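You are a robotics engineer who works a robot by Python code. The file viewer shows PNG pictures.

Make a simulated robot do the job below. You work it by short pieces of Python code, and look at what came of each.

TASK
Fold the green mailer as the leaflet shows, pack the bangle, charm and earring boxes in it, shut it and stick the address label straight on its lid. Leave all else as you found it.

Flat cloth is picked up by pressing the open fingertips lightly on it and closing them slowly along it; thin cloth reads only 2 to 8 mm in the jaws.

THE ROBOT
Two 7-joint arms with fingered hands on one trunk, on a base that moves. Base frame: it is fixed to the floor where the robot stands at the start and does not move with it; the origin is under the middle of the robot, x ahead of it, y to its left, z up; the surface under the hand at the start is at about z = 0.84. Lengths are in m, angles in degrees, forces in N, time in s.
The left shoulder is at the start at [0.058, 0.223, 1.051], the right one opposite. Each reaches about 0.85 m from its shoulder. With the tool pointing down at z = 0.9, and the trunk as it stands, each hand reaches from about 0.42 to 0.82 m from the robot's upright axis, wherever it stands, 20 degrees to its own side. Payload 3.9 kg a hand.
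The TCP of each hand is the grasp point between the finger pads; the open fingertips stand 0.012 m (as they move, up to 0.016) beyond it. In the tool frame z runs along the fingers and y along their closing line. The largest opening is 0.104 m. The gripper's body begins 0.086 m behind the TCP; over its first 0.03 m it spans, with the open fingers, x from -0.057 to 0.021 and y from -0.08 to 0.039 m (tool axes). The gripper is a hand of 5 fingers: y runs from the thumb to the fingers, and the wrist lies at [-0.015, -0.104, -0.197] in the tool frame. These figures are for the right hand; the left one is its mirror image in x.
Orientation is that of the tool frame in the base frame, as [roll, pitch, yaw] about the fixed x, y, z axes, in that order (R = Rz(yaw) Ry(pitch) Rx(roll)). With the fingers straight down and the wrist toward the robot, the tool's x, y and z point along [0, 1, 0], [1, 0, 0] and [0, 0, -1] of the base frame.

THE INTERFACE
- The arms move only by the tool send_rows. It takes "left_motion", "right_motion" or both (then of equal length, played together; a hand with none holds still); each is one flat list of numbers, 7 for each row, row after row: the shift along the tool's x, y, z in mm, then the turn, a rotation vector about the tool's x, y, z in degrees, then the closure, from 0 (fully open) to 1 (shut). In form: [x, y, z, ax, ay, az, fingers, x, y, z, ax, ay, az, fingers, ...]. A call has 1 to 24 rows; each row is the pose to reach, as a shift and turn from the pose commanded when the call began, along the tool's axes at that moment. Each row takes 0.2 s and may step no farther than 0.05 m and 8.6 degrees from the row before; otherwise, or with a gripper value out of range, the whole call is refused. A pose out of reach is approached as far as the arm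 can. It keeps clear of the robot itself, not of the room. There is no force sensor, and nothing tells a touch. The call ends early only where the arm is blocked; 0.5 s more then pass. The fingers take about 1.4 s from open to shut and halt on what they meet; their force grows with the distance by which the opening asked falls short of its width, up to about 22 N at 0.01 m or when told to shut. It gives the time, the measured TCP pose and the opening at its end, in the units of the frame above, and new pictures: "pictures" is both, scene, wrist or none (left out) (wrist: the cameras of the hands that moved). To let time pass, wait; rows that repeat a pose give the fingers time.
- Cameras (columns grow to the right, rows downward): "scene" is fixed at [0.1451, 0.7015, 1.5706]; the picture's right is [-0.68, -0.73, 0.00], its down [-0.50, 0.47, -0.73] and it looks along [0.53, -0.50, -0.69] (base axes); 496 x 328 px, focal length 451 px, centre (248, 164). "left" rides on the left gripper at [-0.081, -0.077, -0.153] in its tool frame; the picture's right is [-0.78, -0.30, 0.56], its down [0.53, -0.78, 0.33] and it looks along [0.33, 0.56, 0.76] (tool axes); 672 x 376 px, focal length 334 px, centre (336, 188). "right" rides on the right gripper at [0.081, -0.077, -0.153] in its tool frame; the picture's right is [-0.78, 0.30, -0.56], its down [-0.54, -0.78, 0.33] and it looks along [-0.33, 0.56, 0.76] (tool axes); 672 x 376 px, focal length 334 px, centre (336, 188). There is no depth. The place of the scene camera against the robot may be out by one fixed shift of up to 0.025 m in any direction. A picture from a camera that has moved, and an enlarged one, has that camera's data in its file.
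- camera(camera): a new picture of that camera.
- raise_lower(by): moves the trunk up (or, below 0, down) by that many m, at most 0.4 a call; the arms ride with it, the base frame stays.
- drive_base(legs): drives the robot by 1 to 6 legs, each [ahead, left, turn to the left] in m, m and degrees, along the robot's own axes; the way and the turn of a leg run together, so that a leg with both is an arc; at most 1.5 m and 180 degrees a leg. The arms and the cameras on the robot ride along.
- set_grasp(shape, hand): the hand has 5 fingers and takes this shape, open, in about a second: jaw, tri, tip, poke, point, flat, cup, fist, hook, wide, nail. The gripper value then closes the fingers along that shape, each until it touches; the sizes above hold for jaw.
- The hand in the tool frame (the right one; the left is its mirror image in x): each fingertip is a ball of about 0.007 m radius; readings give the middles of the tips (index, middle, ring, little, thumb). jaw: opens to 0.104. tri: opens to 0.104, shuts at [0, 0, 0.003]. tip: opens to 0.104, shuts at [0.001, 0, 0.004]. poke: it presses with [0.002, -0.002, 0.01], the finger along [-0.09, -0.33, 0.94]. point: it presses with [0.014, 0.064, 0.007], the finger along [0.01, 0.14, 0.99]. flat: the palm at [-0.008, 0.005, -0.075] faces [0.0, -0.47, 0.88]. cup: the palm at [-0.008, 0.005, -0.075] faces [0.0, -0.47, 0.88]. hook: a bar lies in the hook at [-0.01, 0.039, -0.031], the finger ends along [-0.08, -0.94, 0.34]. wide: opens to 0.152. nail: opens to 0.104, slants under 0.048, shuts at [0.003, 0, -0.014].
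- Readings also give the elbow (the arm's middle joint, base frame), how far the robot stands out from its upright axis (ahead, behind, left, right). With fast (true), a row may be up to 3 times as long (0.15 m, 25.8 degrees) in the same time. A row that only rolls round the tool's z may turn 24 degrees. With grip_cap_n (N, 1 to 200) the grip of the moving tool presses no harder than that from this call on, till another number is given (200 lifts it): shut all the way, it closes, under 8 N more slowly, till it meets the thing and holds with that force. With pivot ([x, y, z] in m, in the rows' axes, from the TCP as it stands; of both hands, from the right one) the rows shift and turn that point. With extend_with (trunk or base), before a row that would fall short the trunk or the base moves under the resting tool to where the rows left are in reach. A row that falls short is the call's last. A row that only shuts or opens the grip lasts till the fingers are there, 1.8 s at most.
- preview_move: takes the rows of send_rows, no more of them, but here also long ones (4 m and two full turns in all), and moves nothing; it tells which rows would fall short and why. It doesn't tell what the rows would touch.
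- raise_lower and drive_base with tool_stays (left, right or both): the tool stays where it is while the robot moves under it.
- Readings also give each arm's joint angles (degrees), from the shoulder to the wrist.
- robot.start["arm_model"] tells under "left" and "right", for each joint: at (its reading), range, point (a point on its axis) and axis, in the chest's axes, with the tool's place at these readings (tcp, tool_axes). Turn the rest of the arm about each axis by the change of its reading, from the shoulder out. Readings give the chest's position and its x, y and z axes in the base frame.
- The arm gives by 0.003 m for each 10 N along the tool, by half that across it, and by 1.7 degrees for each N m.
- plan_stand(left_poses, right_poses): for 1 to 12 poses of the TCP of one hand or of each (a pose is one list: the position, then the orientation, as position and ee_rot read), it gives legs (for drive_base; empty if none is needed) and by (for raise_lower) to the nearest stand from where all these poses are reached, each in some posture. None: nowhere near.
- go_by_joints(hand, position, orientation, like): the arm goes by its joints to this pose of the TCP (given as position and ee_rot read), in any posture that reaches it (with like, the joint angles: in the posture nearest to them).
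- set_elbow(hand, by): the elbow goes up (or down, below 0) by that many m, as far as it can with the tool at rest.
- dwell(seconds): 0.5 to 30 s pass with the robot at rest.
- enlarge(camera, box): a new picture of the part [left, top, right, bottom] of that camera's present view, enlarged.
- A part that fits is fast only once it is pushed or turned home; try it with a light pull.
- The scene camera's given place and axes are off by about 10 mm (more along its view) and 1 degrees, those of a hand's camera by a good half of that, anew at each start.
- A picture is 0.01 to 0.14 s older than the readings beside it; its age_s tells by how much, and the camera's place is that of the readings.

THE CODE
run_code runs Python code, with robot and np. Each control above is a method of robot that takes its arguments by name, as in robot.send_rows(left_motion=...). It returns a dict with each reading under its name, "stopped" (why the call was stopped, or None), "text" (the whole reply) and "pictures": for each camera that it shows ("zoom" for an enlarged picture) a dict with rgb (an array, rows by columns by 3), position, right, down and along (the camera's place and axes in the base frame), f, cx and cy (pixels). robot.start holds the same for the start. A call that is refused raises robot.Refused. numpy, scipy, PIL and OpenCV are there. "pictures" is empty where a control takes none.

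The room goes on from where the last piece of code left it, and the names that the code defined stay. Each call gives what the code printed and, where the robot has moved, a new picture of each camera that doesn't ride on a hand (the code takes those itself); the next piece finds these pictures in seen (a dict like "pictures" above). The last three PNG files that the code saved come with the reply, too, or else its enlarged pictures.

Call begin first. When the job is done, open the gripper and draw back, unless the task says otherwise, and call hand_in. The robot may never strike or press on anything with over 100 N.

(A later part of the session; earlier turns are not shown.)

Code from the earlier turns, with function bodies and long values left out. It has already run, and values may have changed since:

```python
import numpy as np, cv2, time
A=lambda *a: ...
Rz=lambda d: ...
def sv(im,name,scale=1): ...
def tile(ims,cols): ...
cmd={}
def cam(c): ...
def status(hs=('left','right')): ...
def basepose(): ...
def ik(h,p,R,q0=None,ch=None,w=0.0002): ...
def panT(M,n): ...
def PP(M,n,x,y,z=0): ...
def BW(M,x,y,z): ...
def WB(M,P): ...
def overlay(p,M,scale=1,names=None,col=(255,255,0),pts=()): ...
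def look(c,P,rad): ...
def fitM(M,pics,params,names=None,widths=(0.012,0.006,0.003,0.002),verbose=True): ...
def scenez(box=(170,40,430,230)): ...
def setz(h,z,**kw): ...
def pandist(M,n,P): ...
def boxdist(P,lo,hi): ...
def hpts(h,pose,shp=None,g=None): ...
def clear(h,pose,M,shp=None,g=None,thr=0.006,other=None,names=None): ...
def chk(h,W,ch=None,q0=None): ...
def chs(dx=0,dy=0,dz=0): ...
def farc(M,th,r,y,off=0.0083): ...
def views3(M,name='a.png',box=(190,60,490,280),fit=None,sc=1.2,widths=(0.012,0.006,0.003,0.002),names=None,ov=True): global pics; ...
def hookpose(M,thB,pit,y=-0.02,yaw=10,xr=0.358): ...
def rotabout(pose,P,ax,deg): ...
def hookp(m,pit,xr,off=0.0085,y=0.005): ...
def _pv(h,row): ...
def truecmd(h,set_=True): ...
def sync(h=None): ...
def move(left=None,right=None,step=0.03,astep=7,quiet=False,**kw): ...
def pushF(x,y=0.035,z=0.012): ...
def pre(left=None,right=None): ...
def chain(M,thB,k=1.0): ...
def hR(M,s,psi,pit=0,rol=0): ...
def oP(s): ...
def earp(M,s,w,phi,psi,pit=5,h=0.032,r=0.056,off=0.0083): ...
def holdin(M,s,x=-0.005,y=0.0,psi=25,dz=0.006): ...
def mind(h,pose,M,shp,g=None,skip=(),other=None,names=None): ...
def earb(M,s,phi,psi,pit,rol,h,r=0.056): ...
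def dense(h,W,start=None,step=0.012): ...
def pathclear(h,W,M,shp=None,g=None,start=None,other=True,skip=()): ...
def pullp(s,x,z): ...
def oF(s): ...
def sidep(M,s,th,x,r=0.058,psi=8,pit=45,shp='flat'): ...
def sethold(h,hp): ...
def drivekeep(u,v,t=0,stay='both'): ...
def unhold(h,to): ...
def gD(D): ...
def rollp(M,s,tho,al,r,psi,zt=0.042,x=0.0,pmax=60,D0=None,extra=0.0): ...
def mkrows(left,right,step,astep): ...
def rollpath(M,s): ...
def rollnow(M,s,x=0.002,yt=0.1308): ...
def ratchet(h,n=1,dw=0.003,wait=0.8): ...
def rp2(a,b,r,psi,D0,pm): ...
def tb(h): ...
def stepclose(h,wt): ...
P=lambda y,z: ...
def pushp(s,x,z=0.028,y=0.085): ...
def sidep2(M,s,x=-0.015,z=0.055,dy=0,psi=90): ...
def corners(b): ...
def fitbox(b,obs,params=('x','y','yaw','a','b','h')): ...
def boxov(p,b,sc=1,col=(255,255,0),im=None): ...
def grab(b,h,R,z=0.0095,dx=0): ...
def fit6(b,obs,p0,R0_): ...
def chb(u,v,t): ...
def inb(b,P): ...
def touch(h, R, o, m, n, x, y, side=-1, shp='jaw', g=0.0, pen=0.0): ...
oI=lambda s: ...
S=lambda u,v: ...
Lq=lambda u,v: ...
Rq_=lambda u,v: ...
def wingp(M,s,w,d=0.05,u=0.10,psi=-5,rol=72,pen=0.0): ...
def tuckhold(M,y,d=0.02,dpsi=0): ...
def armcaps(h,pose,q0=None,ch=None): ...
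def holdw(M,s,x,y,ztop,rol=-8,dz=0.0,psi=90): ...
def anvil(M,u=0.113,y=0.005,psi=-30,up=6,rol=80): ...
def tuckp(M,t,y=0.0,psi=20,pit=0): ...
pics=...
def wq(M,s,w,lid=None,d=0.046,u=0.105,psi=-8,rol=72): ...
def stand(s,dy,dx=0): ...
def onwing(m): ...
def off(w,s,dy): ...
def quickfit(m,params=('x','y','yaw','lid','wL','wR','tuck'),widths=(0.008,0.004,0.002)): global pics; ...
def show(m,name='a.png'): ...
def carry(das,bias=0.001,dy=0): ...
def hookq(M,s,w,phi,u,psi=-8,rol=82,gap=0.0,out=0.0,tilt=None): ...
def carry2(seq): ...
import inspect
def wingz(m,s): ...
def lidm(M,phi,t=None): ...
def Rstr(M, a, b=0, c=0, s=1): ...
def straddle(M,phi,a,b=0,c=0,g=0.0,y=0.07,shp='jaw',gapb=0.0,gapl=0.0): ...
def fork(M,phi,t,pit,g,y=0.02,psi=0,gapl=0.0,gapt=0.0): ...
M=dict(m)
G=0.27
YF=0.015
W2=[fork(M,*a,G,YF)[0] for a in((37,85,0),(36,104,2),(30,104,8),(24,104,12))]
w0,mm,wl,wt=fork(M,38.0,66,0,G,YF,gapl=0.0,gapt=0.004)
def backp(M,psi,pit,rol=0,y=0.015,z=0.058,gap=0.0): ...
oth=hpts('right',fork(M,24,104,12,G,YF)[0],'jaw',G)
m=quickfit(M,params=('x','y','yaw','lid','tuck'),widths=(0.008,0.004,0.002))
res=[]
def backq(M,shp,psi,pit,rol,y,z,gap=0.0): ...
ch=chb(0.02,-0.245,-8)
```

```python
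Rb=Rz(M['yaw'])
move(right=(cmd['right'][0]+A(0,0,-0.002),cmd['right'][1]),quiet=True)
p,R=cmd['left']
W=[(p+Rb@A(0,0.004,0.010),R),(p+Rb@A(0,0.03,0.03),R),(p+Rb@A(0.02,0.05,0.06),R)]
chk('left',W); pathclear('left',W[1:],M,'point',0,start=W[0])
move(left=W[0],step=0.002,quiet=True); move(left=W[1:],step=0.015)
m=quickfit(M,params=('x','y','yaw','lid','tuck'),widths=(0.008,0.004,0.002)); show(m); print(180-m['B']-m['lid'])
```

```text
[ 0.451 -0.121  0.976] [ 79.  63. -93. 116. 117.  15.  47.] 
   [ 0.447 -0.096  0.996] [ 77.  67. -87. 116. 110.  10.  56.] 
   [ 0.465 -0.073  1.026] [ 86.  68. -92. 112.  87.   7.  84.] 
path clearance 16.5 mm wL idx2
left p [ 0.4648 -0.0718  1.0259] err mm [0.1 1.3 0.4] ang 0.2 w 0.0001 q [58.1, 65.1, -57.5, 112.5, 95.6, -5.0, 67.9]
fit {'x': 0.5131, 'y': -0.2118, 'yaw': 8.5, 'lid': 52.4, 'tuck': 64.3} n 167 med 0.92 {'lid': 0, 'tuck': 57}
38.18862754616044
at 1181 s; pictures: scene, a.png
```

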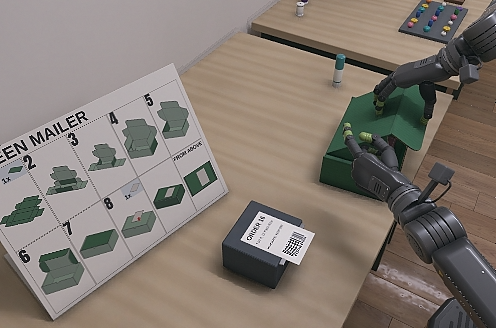

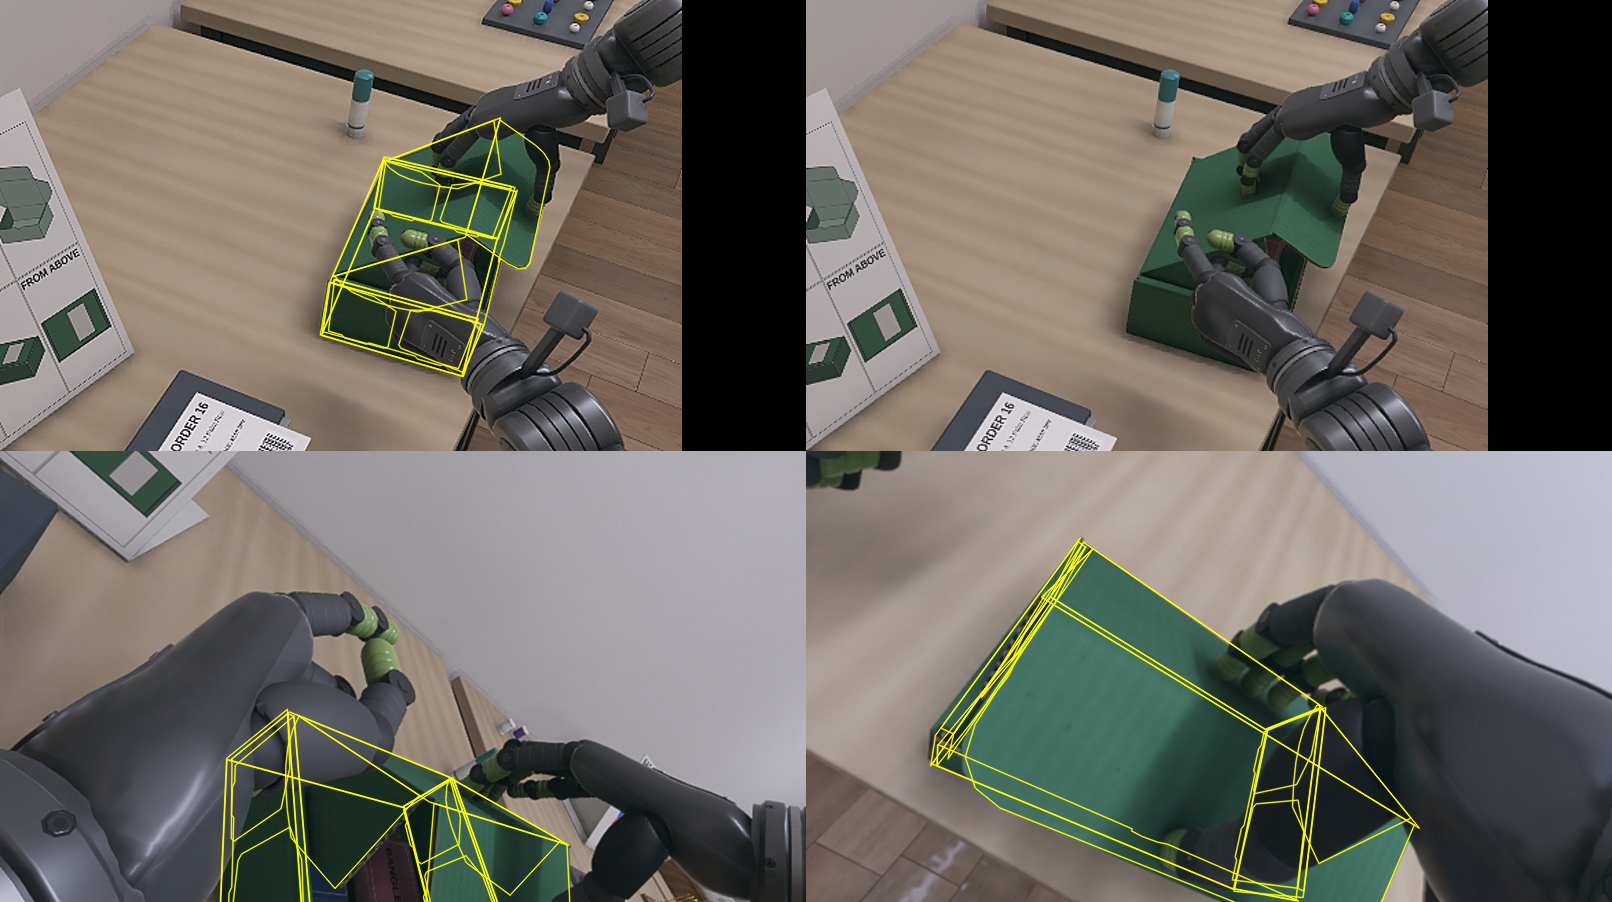

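```python
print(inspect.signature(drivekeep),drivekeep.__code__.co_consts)
wb,o=backq(M,'point',75,-5,15,0.02,0.060); print(WB(M,wb[0]+wb[1]@o),clear('left',wb,M,'point',0,thr=0.012,other=oth))
wi=(BW(M,0.03,0.17,0.22),hR(M,1,35,0,30))
W=[(cmd['left'][0]+A(0.02,0.0,0.04),cmd['left'][1]),wi]
chk('left',W); pathclear('left',W,M,'point',0)
wup=(wb[0]+Rb@A(0.012,0,0.09),wb[1]); chk('left',[wi,wup,wb],ch)
```

```text
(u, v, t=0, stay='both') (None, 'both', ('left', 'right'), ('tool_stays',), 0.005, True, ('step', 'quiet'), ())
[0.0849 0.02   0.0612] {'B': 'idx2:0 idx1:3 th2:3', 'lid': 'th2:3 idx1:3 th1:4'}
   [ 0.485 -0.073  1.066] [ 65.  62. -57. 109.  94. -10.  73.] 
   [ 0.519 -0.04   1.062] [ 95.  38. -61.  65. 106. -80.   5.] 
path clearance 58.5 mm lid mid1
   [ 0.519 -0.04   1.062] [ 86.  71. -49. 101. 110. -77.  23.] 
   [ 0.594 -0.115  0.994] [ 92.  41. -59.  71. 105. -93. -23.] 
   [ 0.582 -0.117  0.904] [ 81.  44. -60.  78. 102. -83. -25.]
at 1181 s; pictures: none, as the robot has not moved
```

```python
move(left=W)
drivekeep(0.02,-0.245,-8); print(basepose()); status()
m=quickfit(M,params=('x','y','yaw','lid','tuck'),widths=(0.008,0.004,0.002)); show(m); print(180-m['B']-m['lid'])
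```

```text
left p [ 0.5191 -0.0397  1.0627] err mm [-0.1  0.3  1. ] ang 0.2 w 0.0001 q [94.5, 38.4, -59.0, 66.3, 105.2, -80.5, 5.5]
left true-cmd mm [-0.4 -0.8  0.8] deg 0.15
right true-cmd mm [ 0.1 -0.5  0.4] deg 0.15
base [ 0.0215 -0.2444 -7.7   ] None
[ 0.0214 -0.2444 -7.7   ]
left p [ 0.5176 -0.0404  1.0613] err mm [-1.5 -0.4 -0.4] ang 0.4 w 0.0001 q [86.5, 71.0, -53.5, 102.1, 109.2, -74.2, 23.2]
right p [ 0.4572 -0.2049  0.9981] err mm [-1.3 -0.5 -0.2] ang 0.2 w 0.0782 q [104.0, 6.6, -78.9, 105.4, 63.8, -94.5, 80.5]
fit {'x': 0.5102, 'y': -0.2132, 'yaw': 7.5, 'lid': 52.1, 'tuck': 65.4} n 168 med 0.93 {'lid': 0, 'tuck': 60}
38.459624584275666
at 1189 s; pictures: scene, a.png
```

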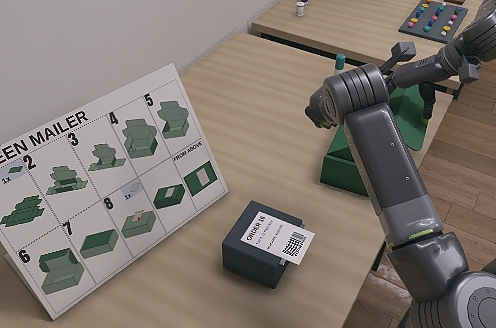

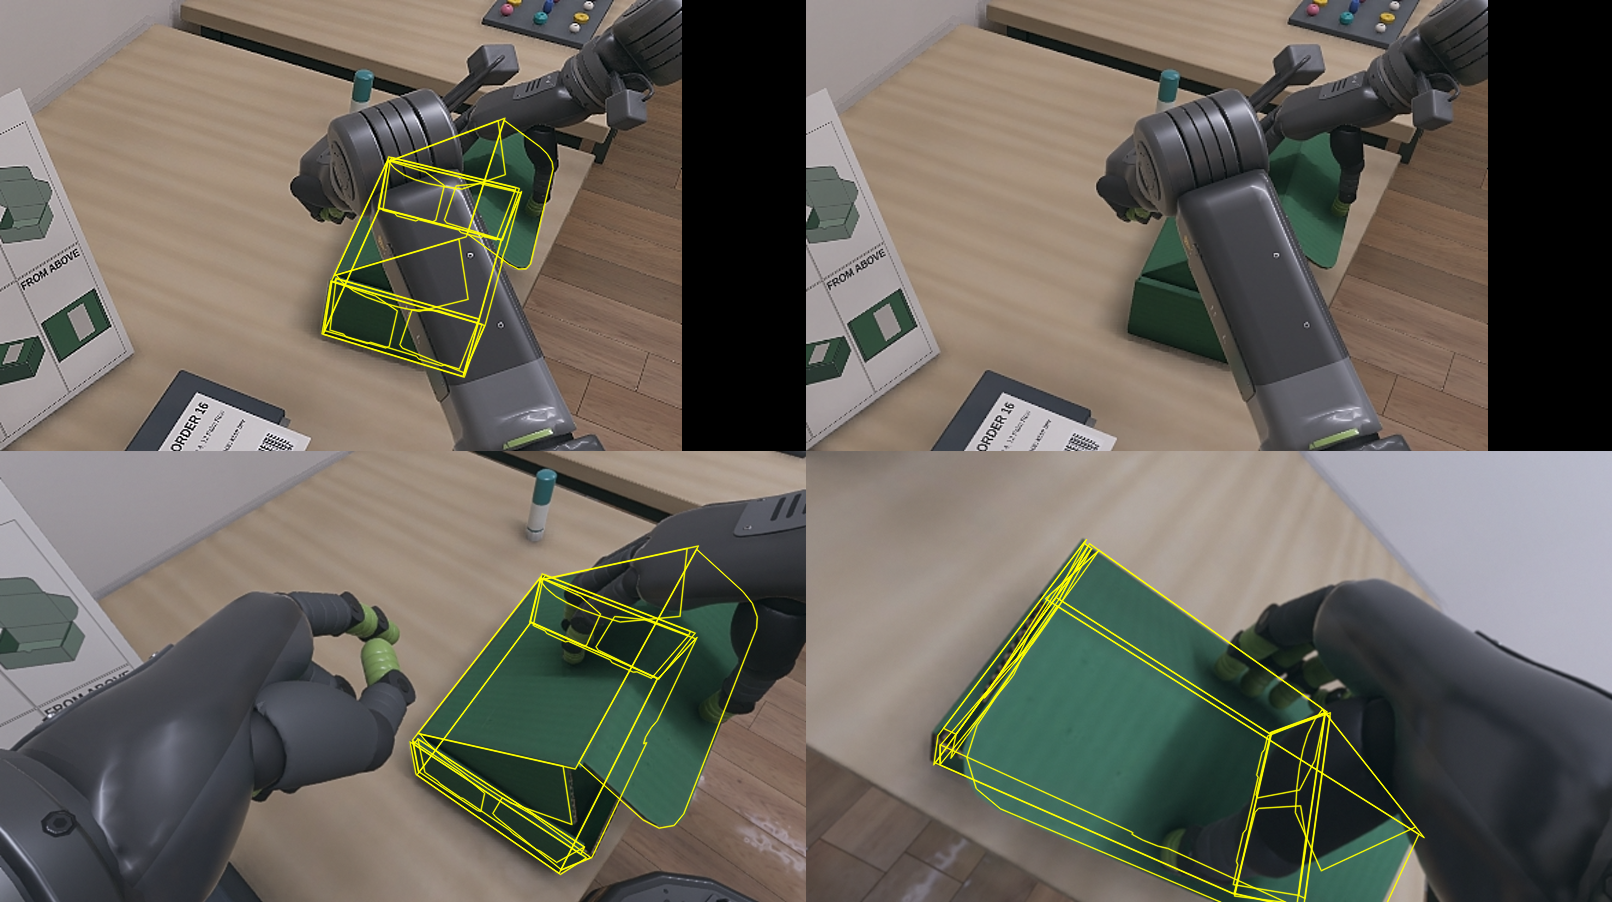

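```python
M.update(x=0.5105,y=-0.2128,yaw=7.5,lid=52.2,tuck=65)
wb,o=backq(M,'point',75,-5,15,0.02,0.060)
W=[(wb[0]+Rb@A(0.015,0.02,0.12),wb[1]),(wb[0]+Rb@A(0.012,0,0.05),wb[1]),(wb[0]+Rb@A(0.008,0,0.0),wb[1])]
chk('left',W); pathclear('left',W,M,'point',0)
move(left=W[:2],quiet=True); move(left=W[2],step=0.015)
m=quickfit(M,params=('x','y','yaw','lid','tuck'),widths=(0.008,0.004,0.002)); show(m); print(180-m['B']-m['lid'])
```

```text
[ 0.594 -0.095  1.024] [ 94.  41. -61.  67. 106. -94. -25.] 
   [ 0.593 -0.116  0.954] [ 87.  41. -62.  71. 104. -87. -25.] 
   [ 0.589 -0.116  0.904] [ 81.  42. -63.  74. 103. -82. -27.] 
path clearance 8.0 mm B idx2
left p [ 0.5883 -0.115   0.9042] err mm [-1.   1.2 -0. ] ang 0.2 w 0.0001 q [80.0, 42.4, -60.7, 74.9, 101.3, -82.9, -26.3]
fit {'x': 0.5126, 'y': -0.2106, 'yaw': 9.4, 'lid': 52.3, 'tuck': 64.5} n 138 med 0.63 {'lid': 0, 'tuck': 46}
38.27586266871159
at 1193 s; pictures: scene, a.png
```

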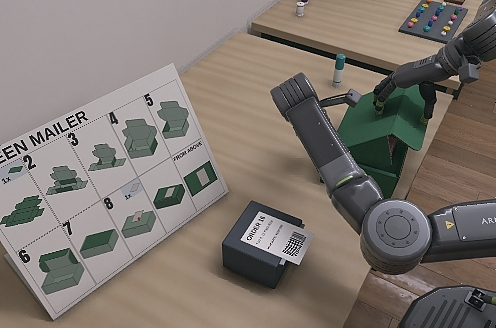

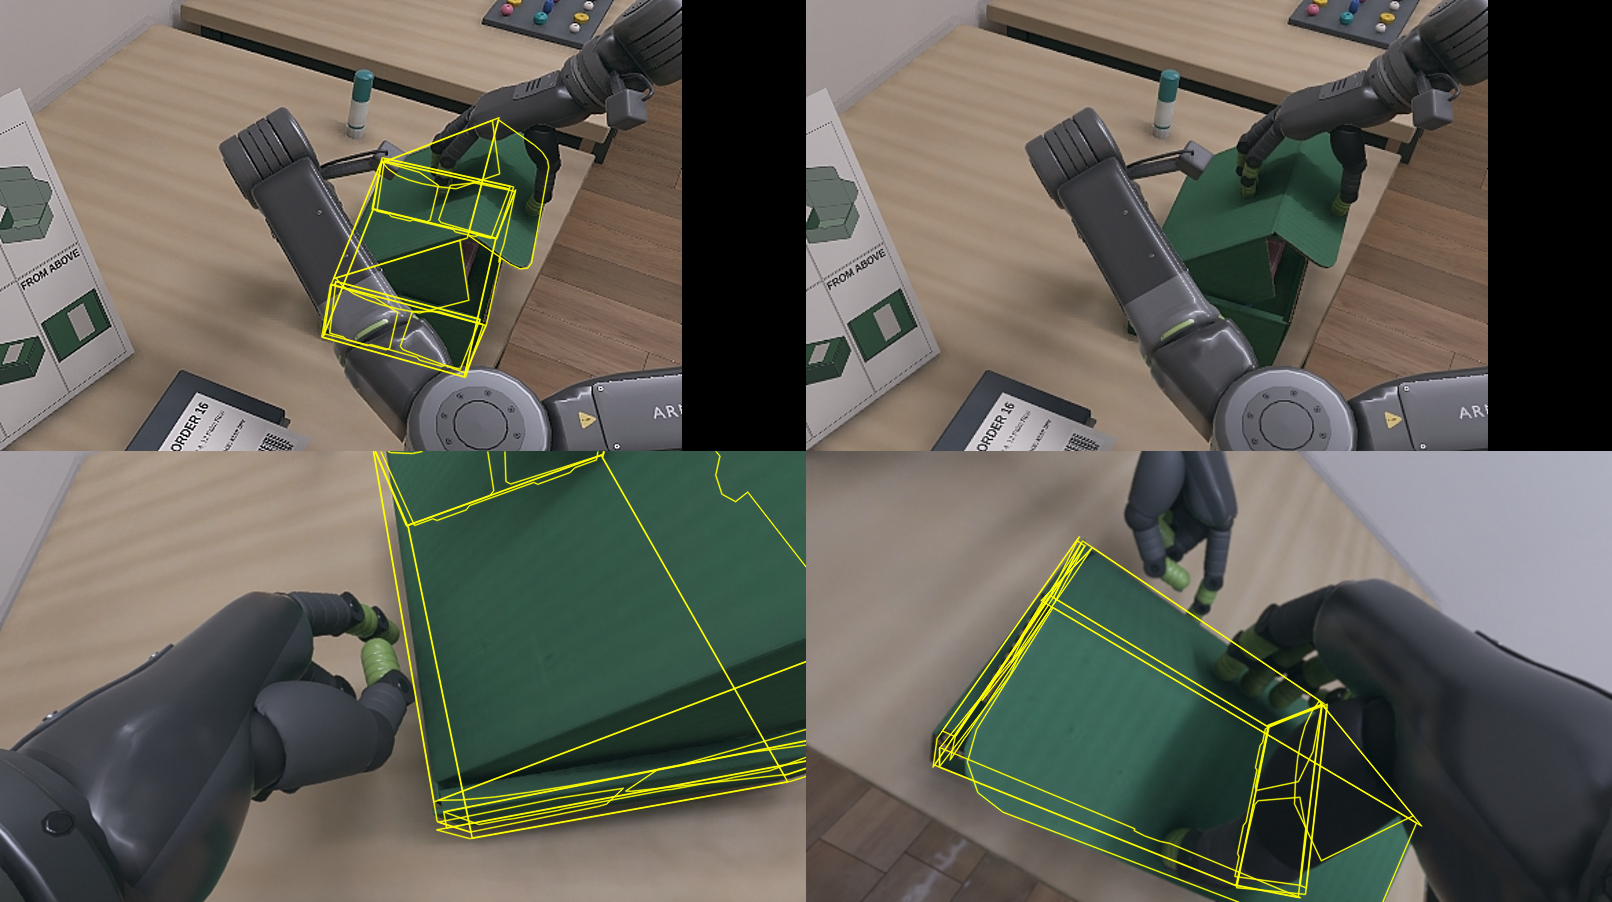

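```python
move(left=(wb[0]+Rb@A(0.0012,0,0),wb[1]),step=0.003)
W=[fork(M,37.5,t,0,G,YF)[0] for t in(68,74,80,88)]
move(right=W,step=0.003)
def tview(m,fit=('x','y','yaw','lid','tuck'),widths=(0.008,0.004,0.002)):
    global pics
    pics=[scenez((330,70,460,200)),cam('left'),cam('right')]
    if fit: m=fitM(m,[pics[0],pics[2]],list(fit),widths=widths)
    a=overlay(pics[0],m,1.5); b=cv2.resize(pics[0]['rgb'],None,fx=1.5,fy=1.5,interpolation=cv2.INTER_CUBIC)
    sv(tile([a,b],2),'a.png'); sv(tile([cv2.resize(pics[1]['rgb'],None,fx=1.2,fy=1.2),overlay(pics[2],m,1.2)],2),'b.png')
    print('phi %.1f tuck %.1f'%(180-m['B']-m['lid'],m['tuck']),'tip',WB(m,PP(m,'tuck',0.374,0)).round(4)); return m
m=tview(lidm(M,37.5,88))
```

```text
left p [ 0.5831 -0.1168  0.9052] err mm [0.5 0.3 1. ] ang 0.1 w 0.0001 q [79.6, 43.2, -60.5, 76.9, 101.3, -82.6, -25.2]
right p [ 0.4768 -0.2017  0.985 ] err mm [0.6 0.5 0.4] ang 0.1 w 0.0731 q [102.5, 6.1, -80.3, 102.5, 61.6, -92.2, 78.6]
fit {'x': 0.5144, 'y': -0.2119, 'yaw': 8.7, 'lid': 52.8, 'tuck': 84.6} n 122 med 0.56 {'lid': 0, 'tuck': 43}
phi 37.8 tuck 84.6 tip [-0.0897  0.      0.1181]
at 1197 s; pictures: scene, a.png, b.png
```

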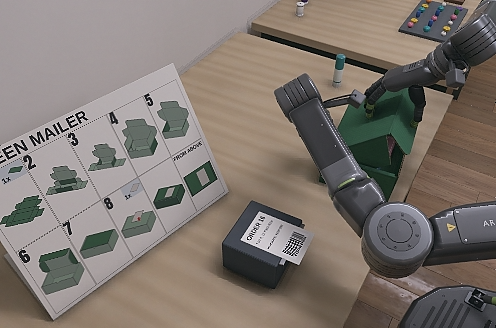

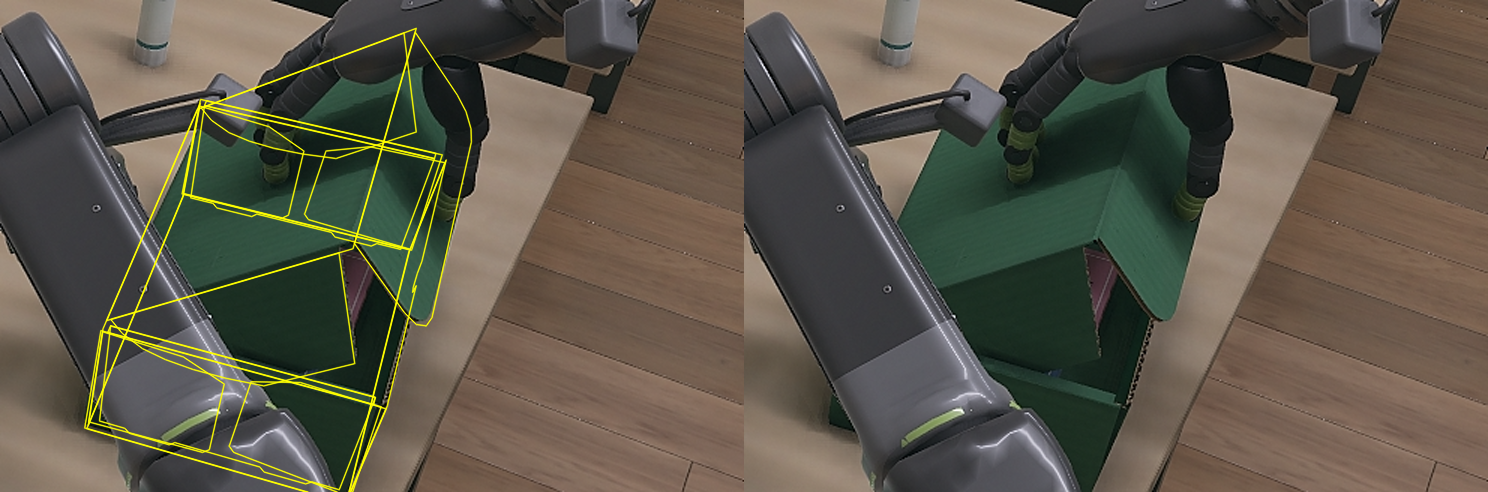

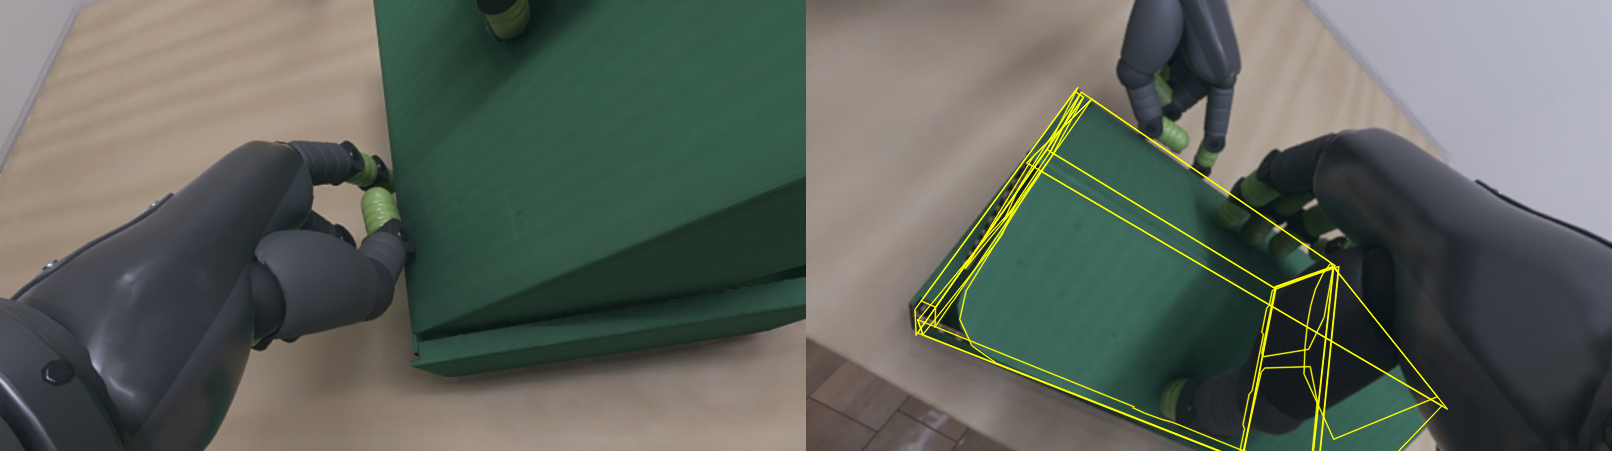

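```python
M.update(x=0.513,y=-0.2125,yaw=7.8)
W=[fork(M,phi,t,pit,G,YF)[0] for phi,t,pit in((37,91,0),(36,97,2),(33,102,5))]
move(right=W,step=0.003)
m=tview(lidm(M,33,102))
z=look('right',BW(M,-0.078,0.09,0.085),0.05); sv(z['rgb'],'c.png')
```

```text
right p [ 0.4819 -0.2022  0.971 ] err mm [-1.  -0.7  1.4] ang 0.2 w 0.0769 q [101.0, 6.9, -83.0, 105.8, 54.8, -90.4, 81.3]
fit {'x': 0.5148, 'y': -0.2135, 'yaw': 7.5, 'lid': 61.4, 'tuck': 97.9} n 116 med 0.55 {'lid': 0, 'tuck': 39}
phi 29.2 tuck 97.9 tip [-0.079  -0.      0.0849]
at 1199 s; pictures: scene, a.png, b.png, c.png
```

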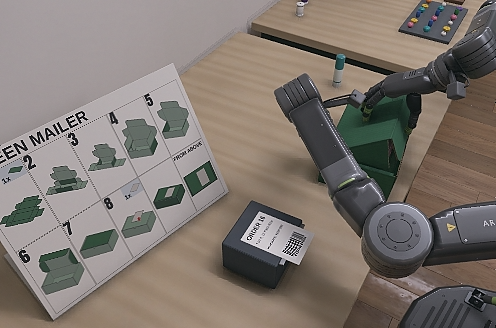

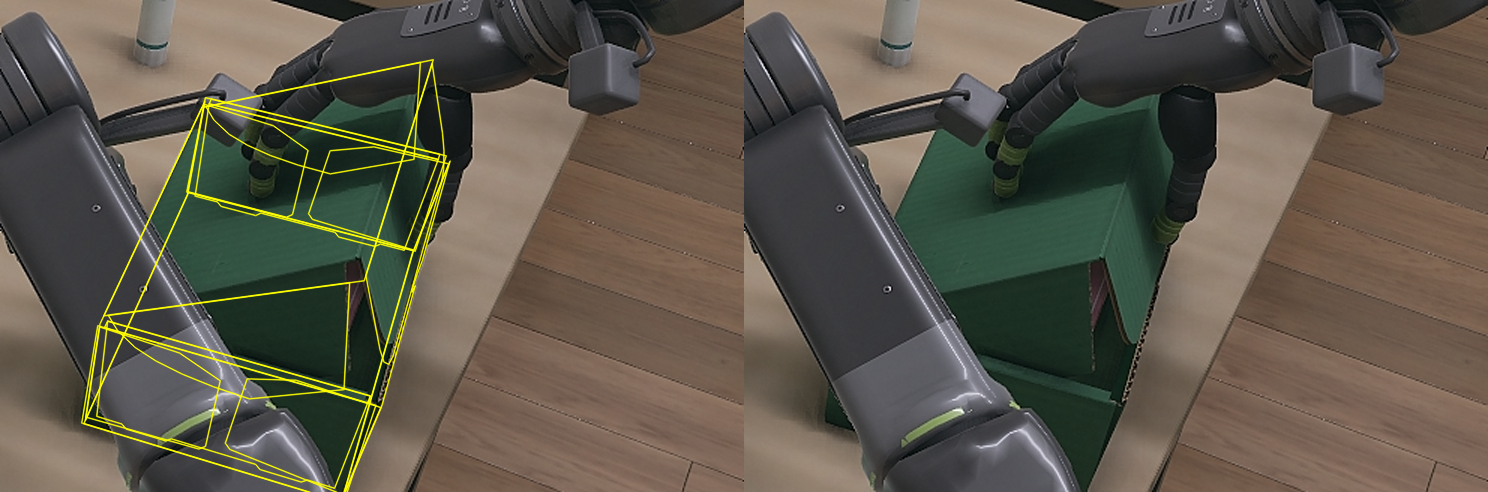

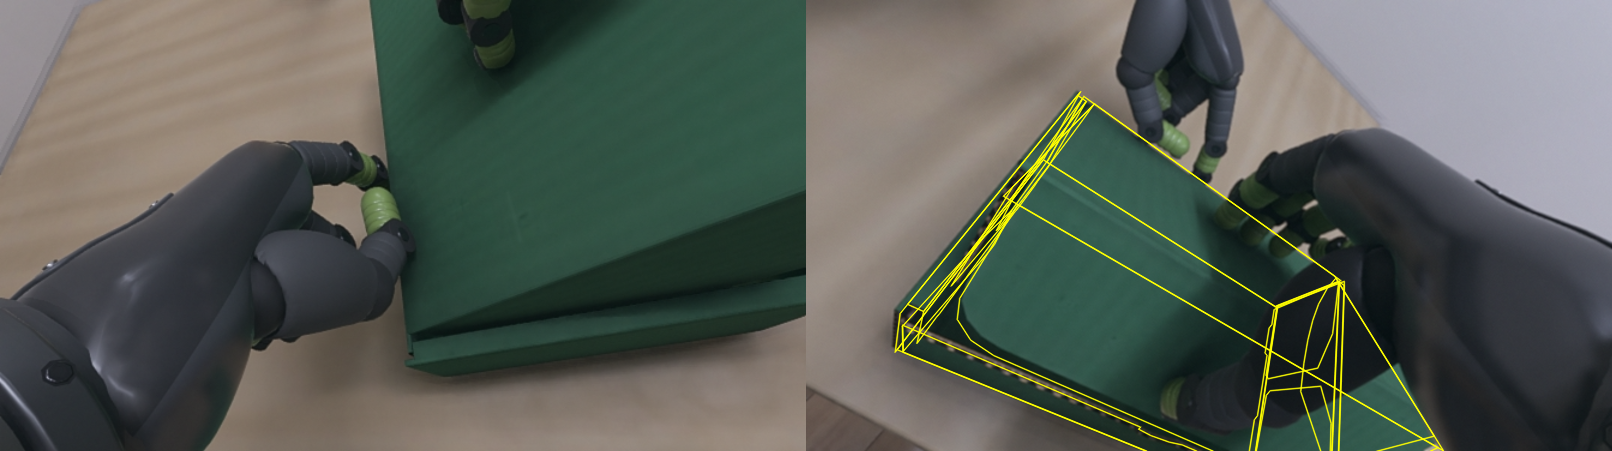

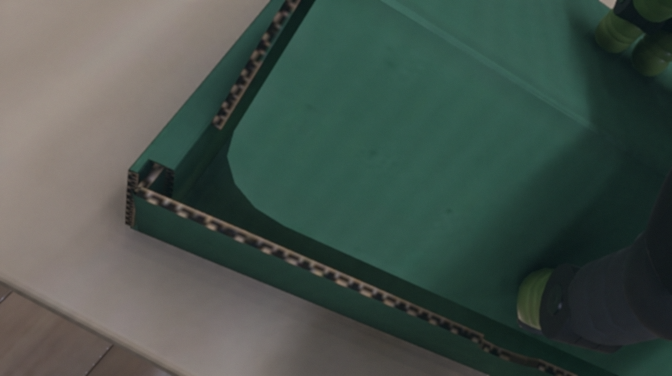

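```python
zs=scenez((385,125,430,190)); zr=z
m0=lidm(M,34,98); m0.update(x=0.5148,y=-0.2135,yaw=7.5,F=89)
pp=[pics[0],zs,pics[2],zr]
m=fitM(m0,pp,['x','y','yaw','lid','tuck','F'],widths=(0.004,0.002,0.0015))
print('phi %.1f tuck %.1f'%(180-m['B']-m['lid'],m['tuck']),'tip',WB(m,PP(m,'tuck',0.374,0)).round(4),'F top',WB(m,PP(m,'F',-0.1537,0.05)).round(4))
sv(tile([overlay(zs,m,1.6),cv2.resize(zs['rgb'],None,fx=1.6,fy=1.6),overlay(zr,m,1.4)],3),'a.png')
```

```text
fit {'x': 0.5141, 'y': -0.2137, 'yaw': 7.6, 'lid': 57.4, 'tuck': 99.4, 'F': 87.6} n 236 med 0.42 {'F': 56, 'lid': 0, 'tuck': 81}
phi 33.2 tuck 99.4 tip [-0.0765 -0.      0.0951] F top [-0.0794  0.05    0.0787]
at 1199 s; pictures: none, as the robot has not moved
```

View a.png

```text
The path a.png is not an absolute path, it should start with `/`. Maybe you meant /a.png?
```

```python
print(zs['rgb'].shape)
sv(tile([overlay(zs,m,1.5),cv2.resize(zs['rgb'],None,fx=1.5,fy=1.5)],2),'b.png'); sv(overlay(zr,m,1.6),'c.png')
```

```text
(328, 496, 3)
at 1199 s; pictures: b.png, c.png
```

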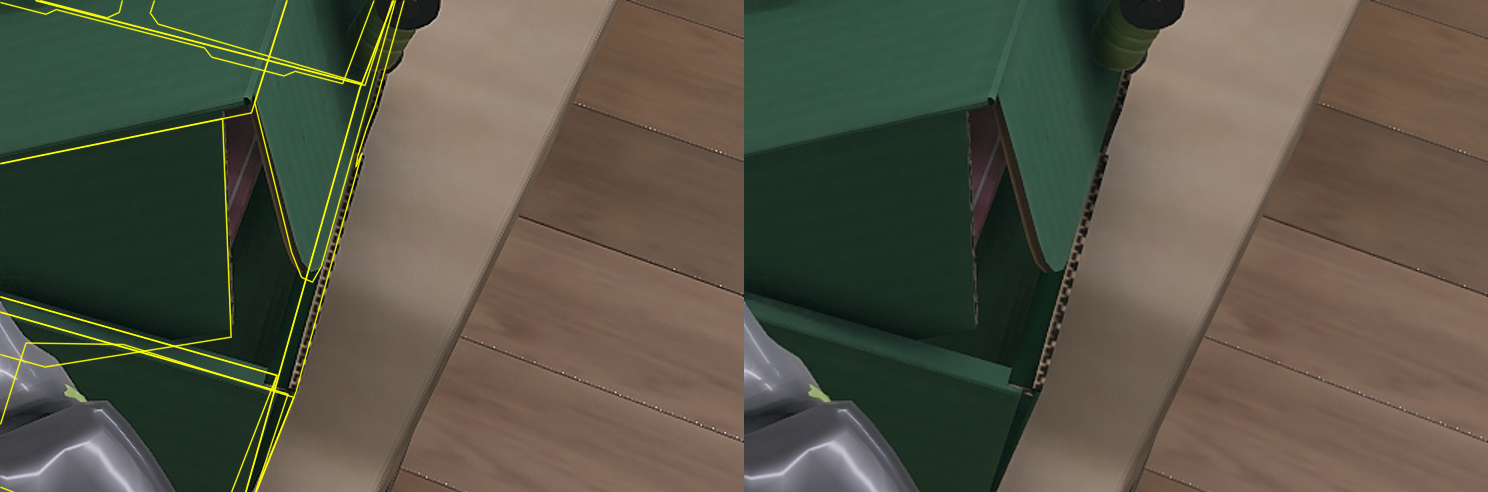

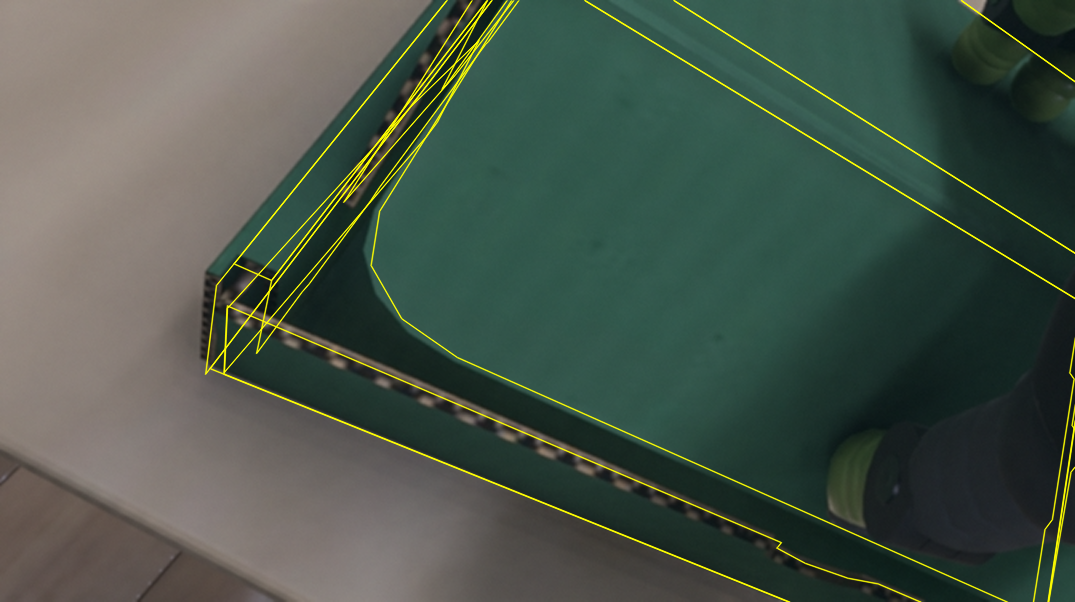

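```python
W=[fork(M,phi,t,pit,G,YF)[0] for phi,t,pit in((32,105.5,6),(29,105.5,9))]
move(right=W,step=0.002)
def closefit(m0,ps=('x','y','yaw','lid','tuck','F')):
    global zs,zr
    zs=scenez((385,125,430,190)); zr=look('right',BW(M,-0.078,0.07,0.085),0.05)
    pp=[scenez((330,70,460,200)),zs,cam('right'),zr]
    m=fitM(m0,pp,list(ps),widths=(0.004,0.002,0.0015))
    print('phi %.1f tuck %.1f'%(180-m['B']-m['lid'],m['tuck']),'tip',WB(m,PP(m,'tuck',0.374,0)).round(4),'F top',WB(m,PP(m,'F',-0.1537,0.05)).round(4))
    sv(tile([overlay(zs,m,1.5),cv2.resize(zs['rgb'],None,fx=1.5,fy=1.5)],2),'b.png'); sv(tile([overlay(zr,m,1.2),cv2.resize(zr['rgb'],None,fx=1.2,fy=1.2)],2),'c.png'); return m
m=closefit(lidm(m,29,103))
```

```text
right p [ 0.4807 -0.2016  0.9611] err mm [-1.5 -0.   0.4] ang 0.1 w 0.0759 q [100.0, 7.3, -85.1, 109.2, 49.2, -90.3, 84.8]
fit {'x': 0.5154, 'y': -0.2109, 'yaw': 8.5, 'lid': 60.6, 'tuck': 100.7, 'F': 88.0} n 244 med 0.60 {'F': 49, 'lid': 0, 'tuck': 87}
phi 29.9 tuck 100.7 tip [-0.0756 -0.      0.0858] F top [-0.0789  0.05    0.0788]
at 1200 s; pictures: scene, b.png, c.png
```

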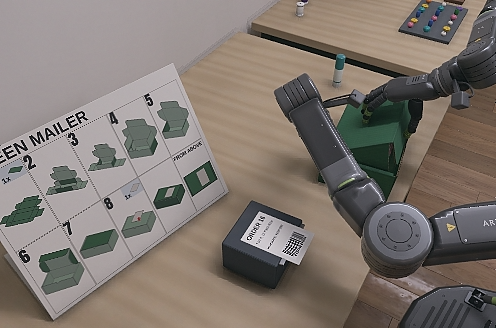

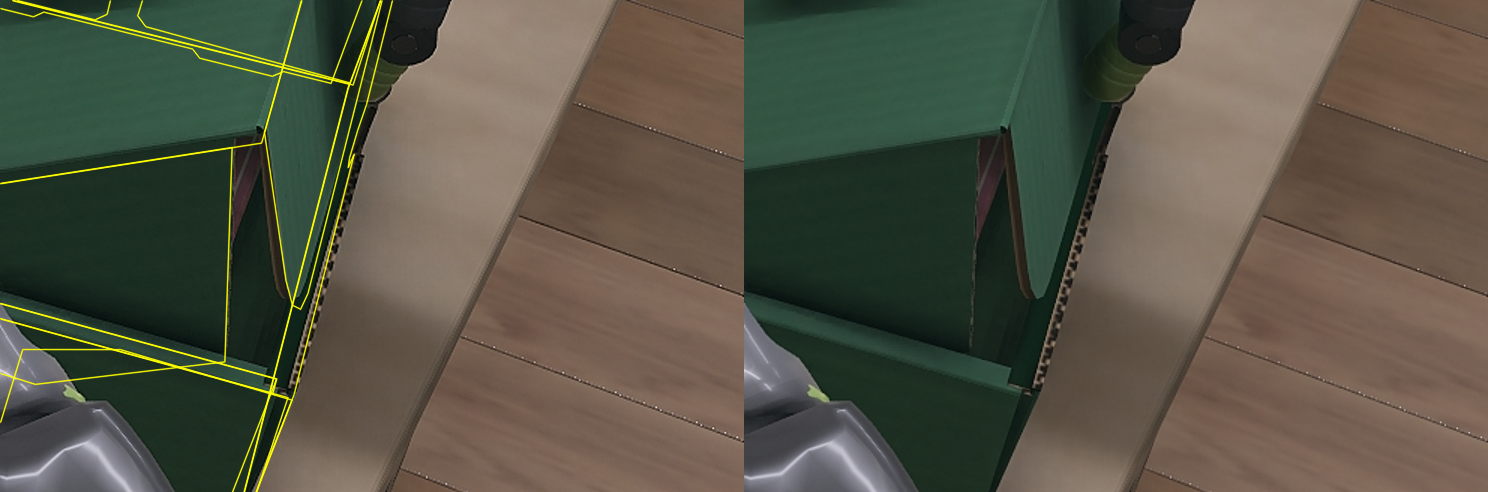

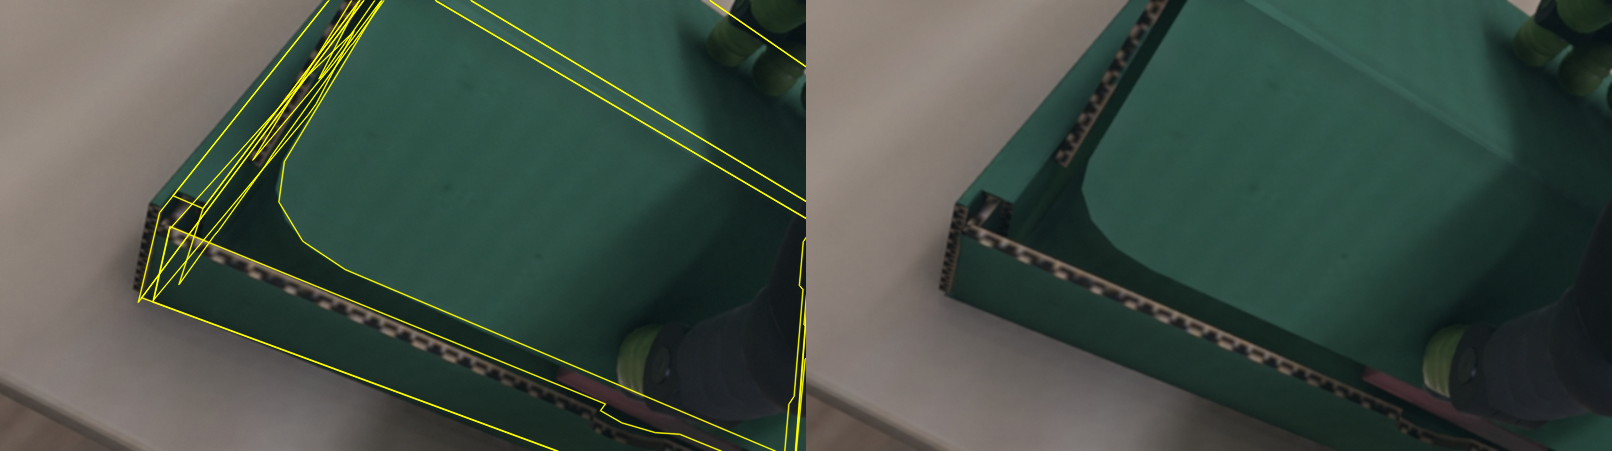

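```python
for a in((26,105,11),(22,104,12)):
    w,mm,wl,wt=fork(M,*a,G,YF); print(a,wl,wt,clear('right',w,mm,'jaw',G,thr=0.010,other=hpts('left',cmd['left'])))
W=[fork(M,phi,t,pit,G,YF)[0] for phi,t,pit in((26,105,11),(22,104,12))]
move(right=W,step=0.002)
m0=lidm(m,22.5,102); m0.update(x=0.514,y=-0.2135,yaw=7.6)
m=closefit(m0)
```

```text
(26, 105, 11) ('mid2', np.float64(0.074)) ('th2', np.float64(0.044), 'z0.103') {'lid': 'mid2:0 idx2:0 ring2:4', 'tuck': 'th2:0 th1:7'}
(22, 104, 12) ('mid2', np.float64(0.073)) ('th2', np.float64(0.04), 'z0.096') {'F': 'th2:9', 'lid': 'mid2:-0 idx2:0 ring2:4', 'tuck': 'th2:-0 th1:6'}
right p [ 0.4783 -0.2017  0.9507] err mm [-0.3  0.4  0.5] ang 0.4 w 0.0785 q [99.8, 7.9, -87.7, 112.4, 44.7, -90.0, 88.3]
fit {'x': 0.5147, 'y': -0.2128, 'yaw': 7.7, 'lid': 67.6, 'tuck': 99.7, 'F': 87.9} n 236 med 0.40 {'F': 66, 'lid': 0, 'tuck': 77}
phi 23.0 tuck 99.7 tip [-0.0766 -0.      0.0676] F top [-0.0791  0.05    0.0787]
at 1202 s; pictures: scene, b.png, c.png
```

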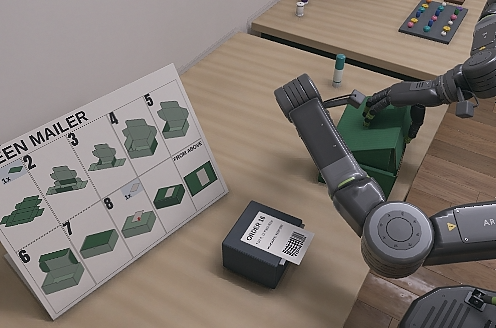

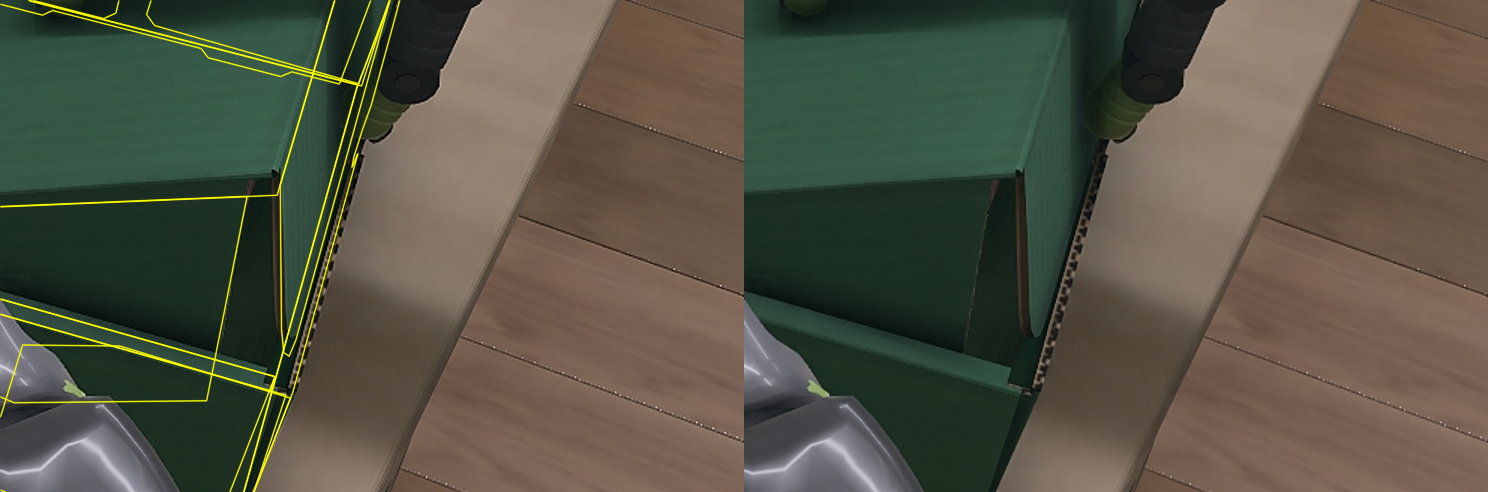

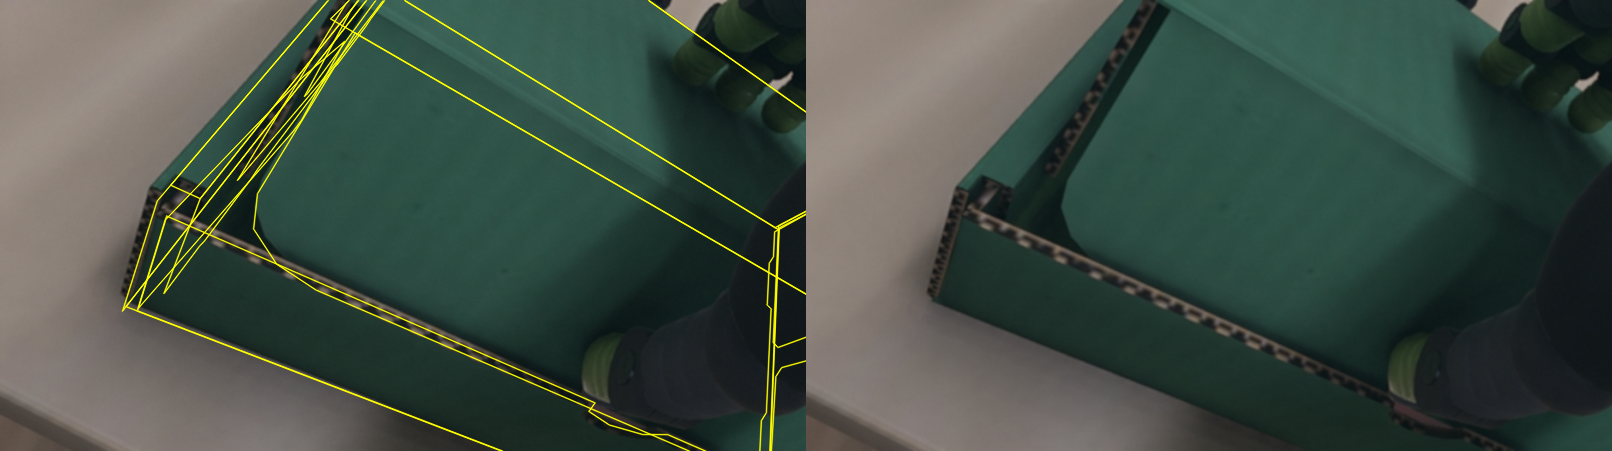

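```python
M.update(x=0.5145,y=-0.213,yaw=7.7,F=88)
oM=A(-0.011,0.0449,0.004)
cur=cmd['right']; Rl,tl=panT(lidm(M,22.7),'lid'); q=(cur[0]+cur[1]@oM-tl)@Rl; print('finger on lid',q[0]-0.1537,q[1],q[2])
def lidp(M,phi,pit,u,y,t=95,psi=0,pen=0.0):
    m=lidm(M,phi,t); return touch('right',hR(M,-1,psi,pit),oM,m,'lid',0.1537+u,y,shp='jaw',g=G,pen=pen) if False else (PP(m,'lid',0.1537+u,y,-(0.0083-pen))-hR(M,-1,psi,pit)@oM,hR(M,-1,psi,pit)),m
W=[]
for phi,pit,u,t in((20,7,0.077,100),(17,2,0.079,99),(13,-2,0.081,97),(9,-5,0.082,95),(4,-7,0.083,93),(0,-8,0.084,92)):
    w,mm=lidp(M,phi,pit,u,q[1],t); W.append(w); print(phi,WB(M,w[0]+w[1]@A(0,-0.045,0.003)).round(4),clear('right',w,mm,'jaw',G,thr=0.012,other=hpts('left',cmd['left'])))
chk('right',W)
```

```text
finger on lid 0.07462574109004708 0.00471770869982584 -0.006873453388208783
20 [-0.0819  0.0157  0.103 ] {'lid': 'mid2:-0 idx2:0 ring2:4', 'tuck': 'th2:5 th1:10'}
17 [-0.0861  0.0157  0.1077] {'lid': 'mid2:-0 idx2:0 ring2:4', 'tuck': 'th2:9'}
13 [-0.0899  0.0157  0.1092] {'lid': 'mid2:-0 idx2:0 ring2:4', 'tuck': 'th2:12'}
9 [-0.0922  0.0157  0.1087] {'lid': 'mid2:-0 idx2:0 ring2:4'}
4 [-0.0944  0.0157  0.1048] {'lid': 'mid2:0 idx2:0 ring2:4'}
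0 [-0.0959  0.0157  0.1006] {'lid': 'mid2:0 idx2:1 ring2:4'}
   [ 0.475 -0.202  0.953] [100.   7. -86. 109.  51. -90.  85.] 
   [ 0.472 -0.203  0.954] [100.   7. -84. 106.  56. -91.  82.] 
   [ 0.468 -0.203  0.952] [100.   6. -83. 104.  60. -91.  80.] 
   [ 0.466 -0.204  0.949] [ 99.   6. -82. 102.  63. -92.  78.] 
   [ 0.463 -0.204  0.944] [ 99.   6. -82. 101.  64. -92.  78.] 
   [ 0.462 -0.204  0.939] [ 98.   6. -82. 100.  65. -92.  77.]
at 1202 s; pictures: none, as the robot has not moved
```

```python
W=[lidp(M,phi,pit,u,q[1],95,pen=0.0012)[0] for phi,pit,u in((20.5,10,0.075),(18,6,0.077),(15.5,2,0.079),(13,-2,0.080))]
move(right=W,step=0.002,astep=2)
m=closefit(lidm(M,13.5,96))
```

```text
right p [ 0.471  -0.2022  0.9521] err mm [2.4 1.2 1.1] ang 0.6 w 0.0757 q [99.6, 6.7, -82.4, 104.3, 59.7, -91.2, 80.1]
fit {'x': 0.5118, 'y': -0.214, 'yaw': 8.3, 'lid': 77.6, 'tuck': 98.5, 'F': 87.5} n 210 med 0.54 {'F': 68, 'lid': 0, 'tuck': 62}
phi 13.0 tuck 98.5 tip [-0.0738 -0.      0.0412] F top [-0.0795  0.05    0.0787]
at 1204 s; pictures: scene, b.png, c.png
```

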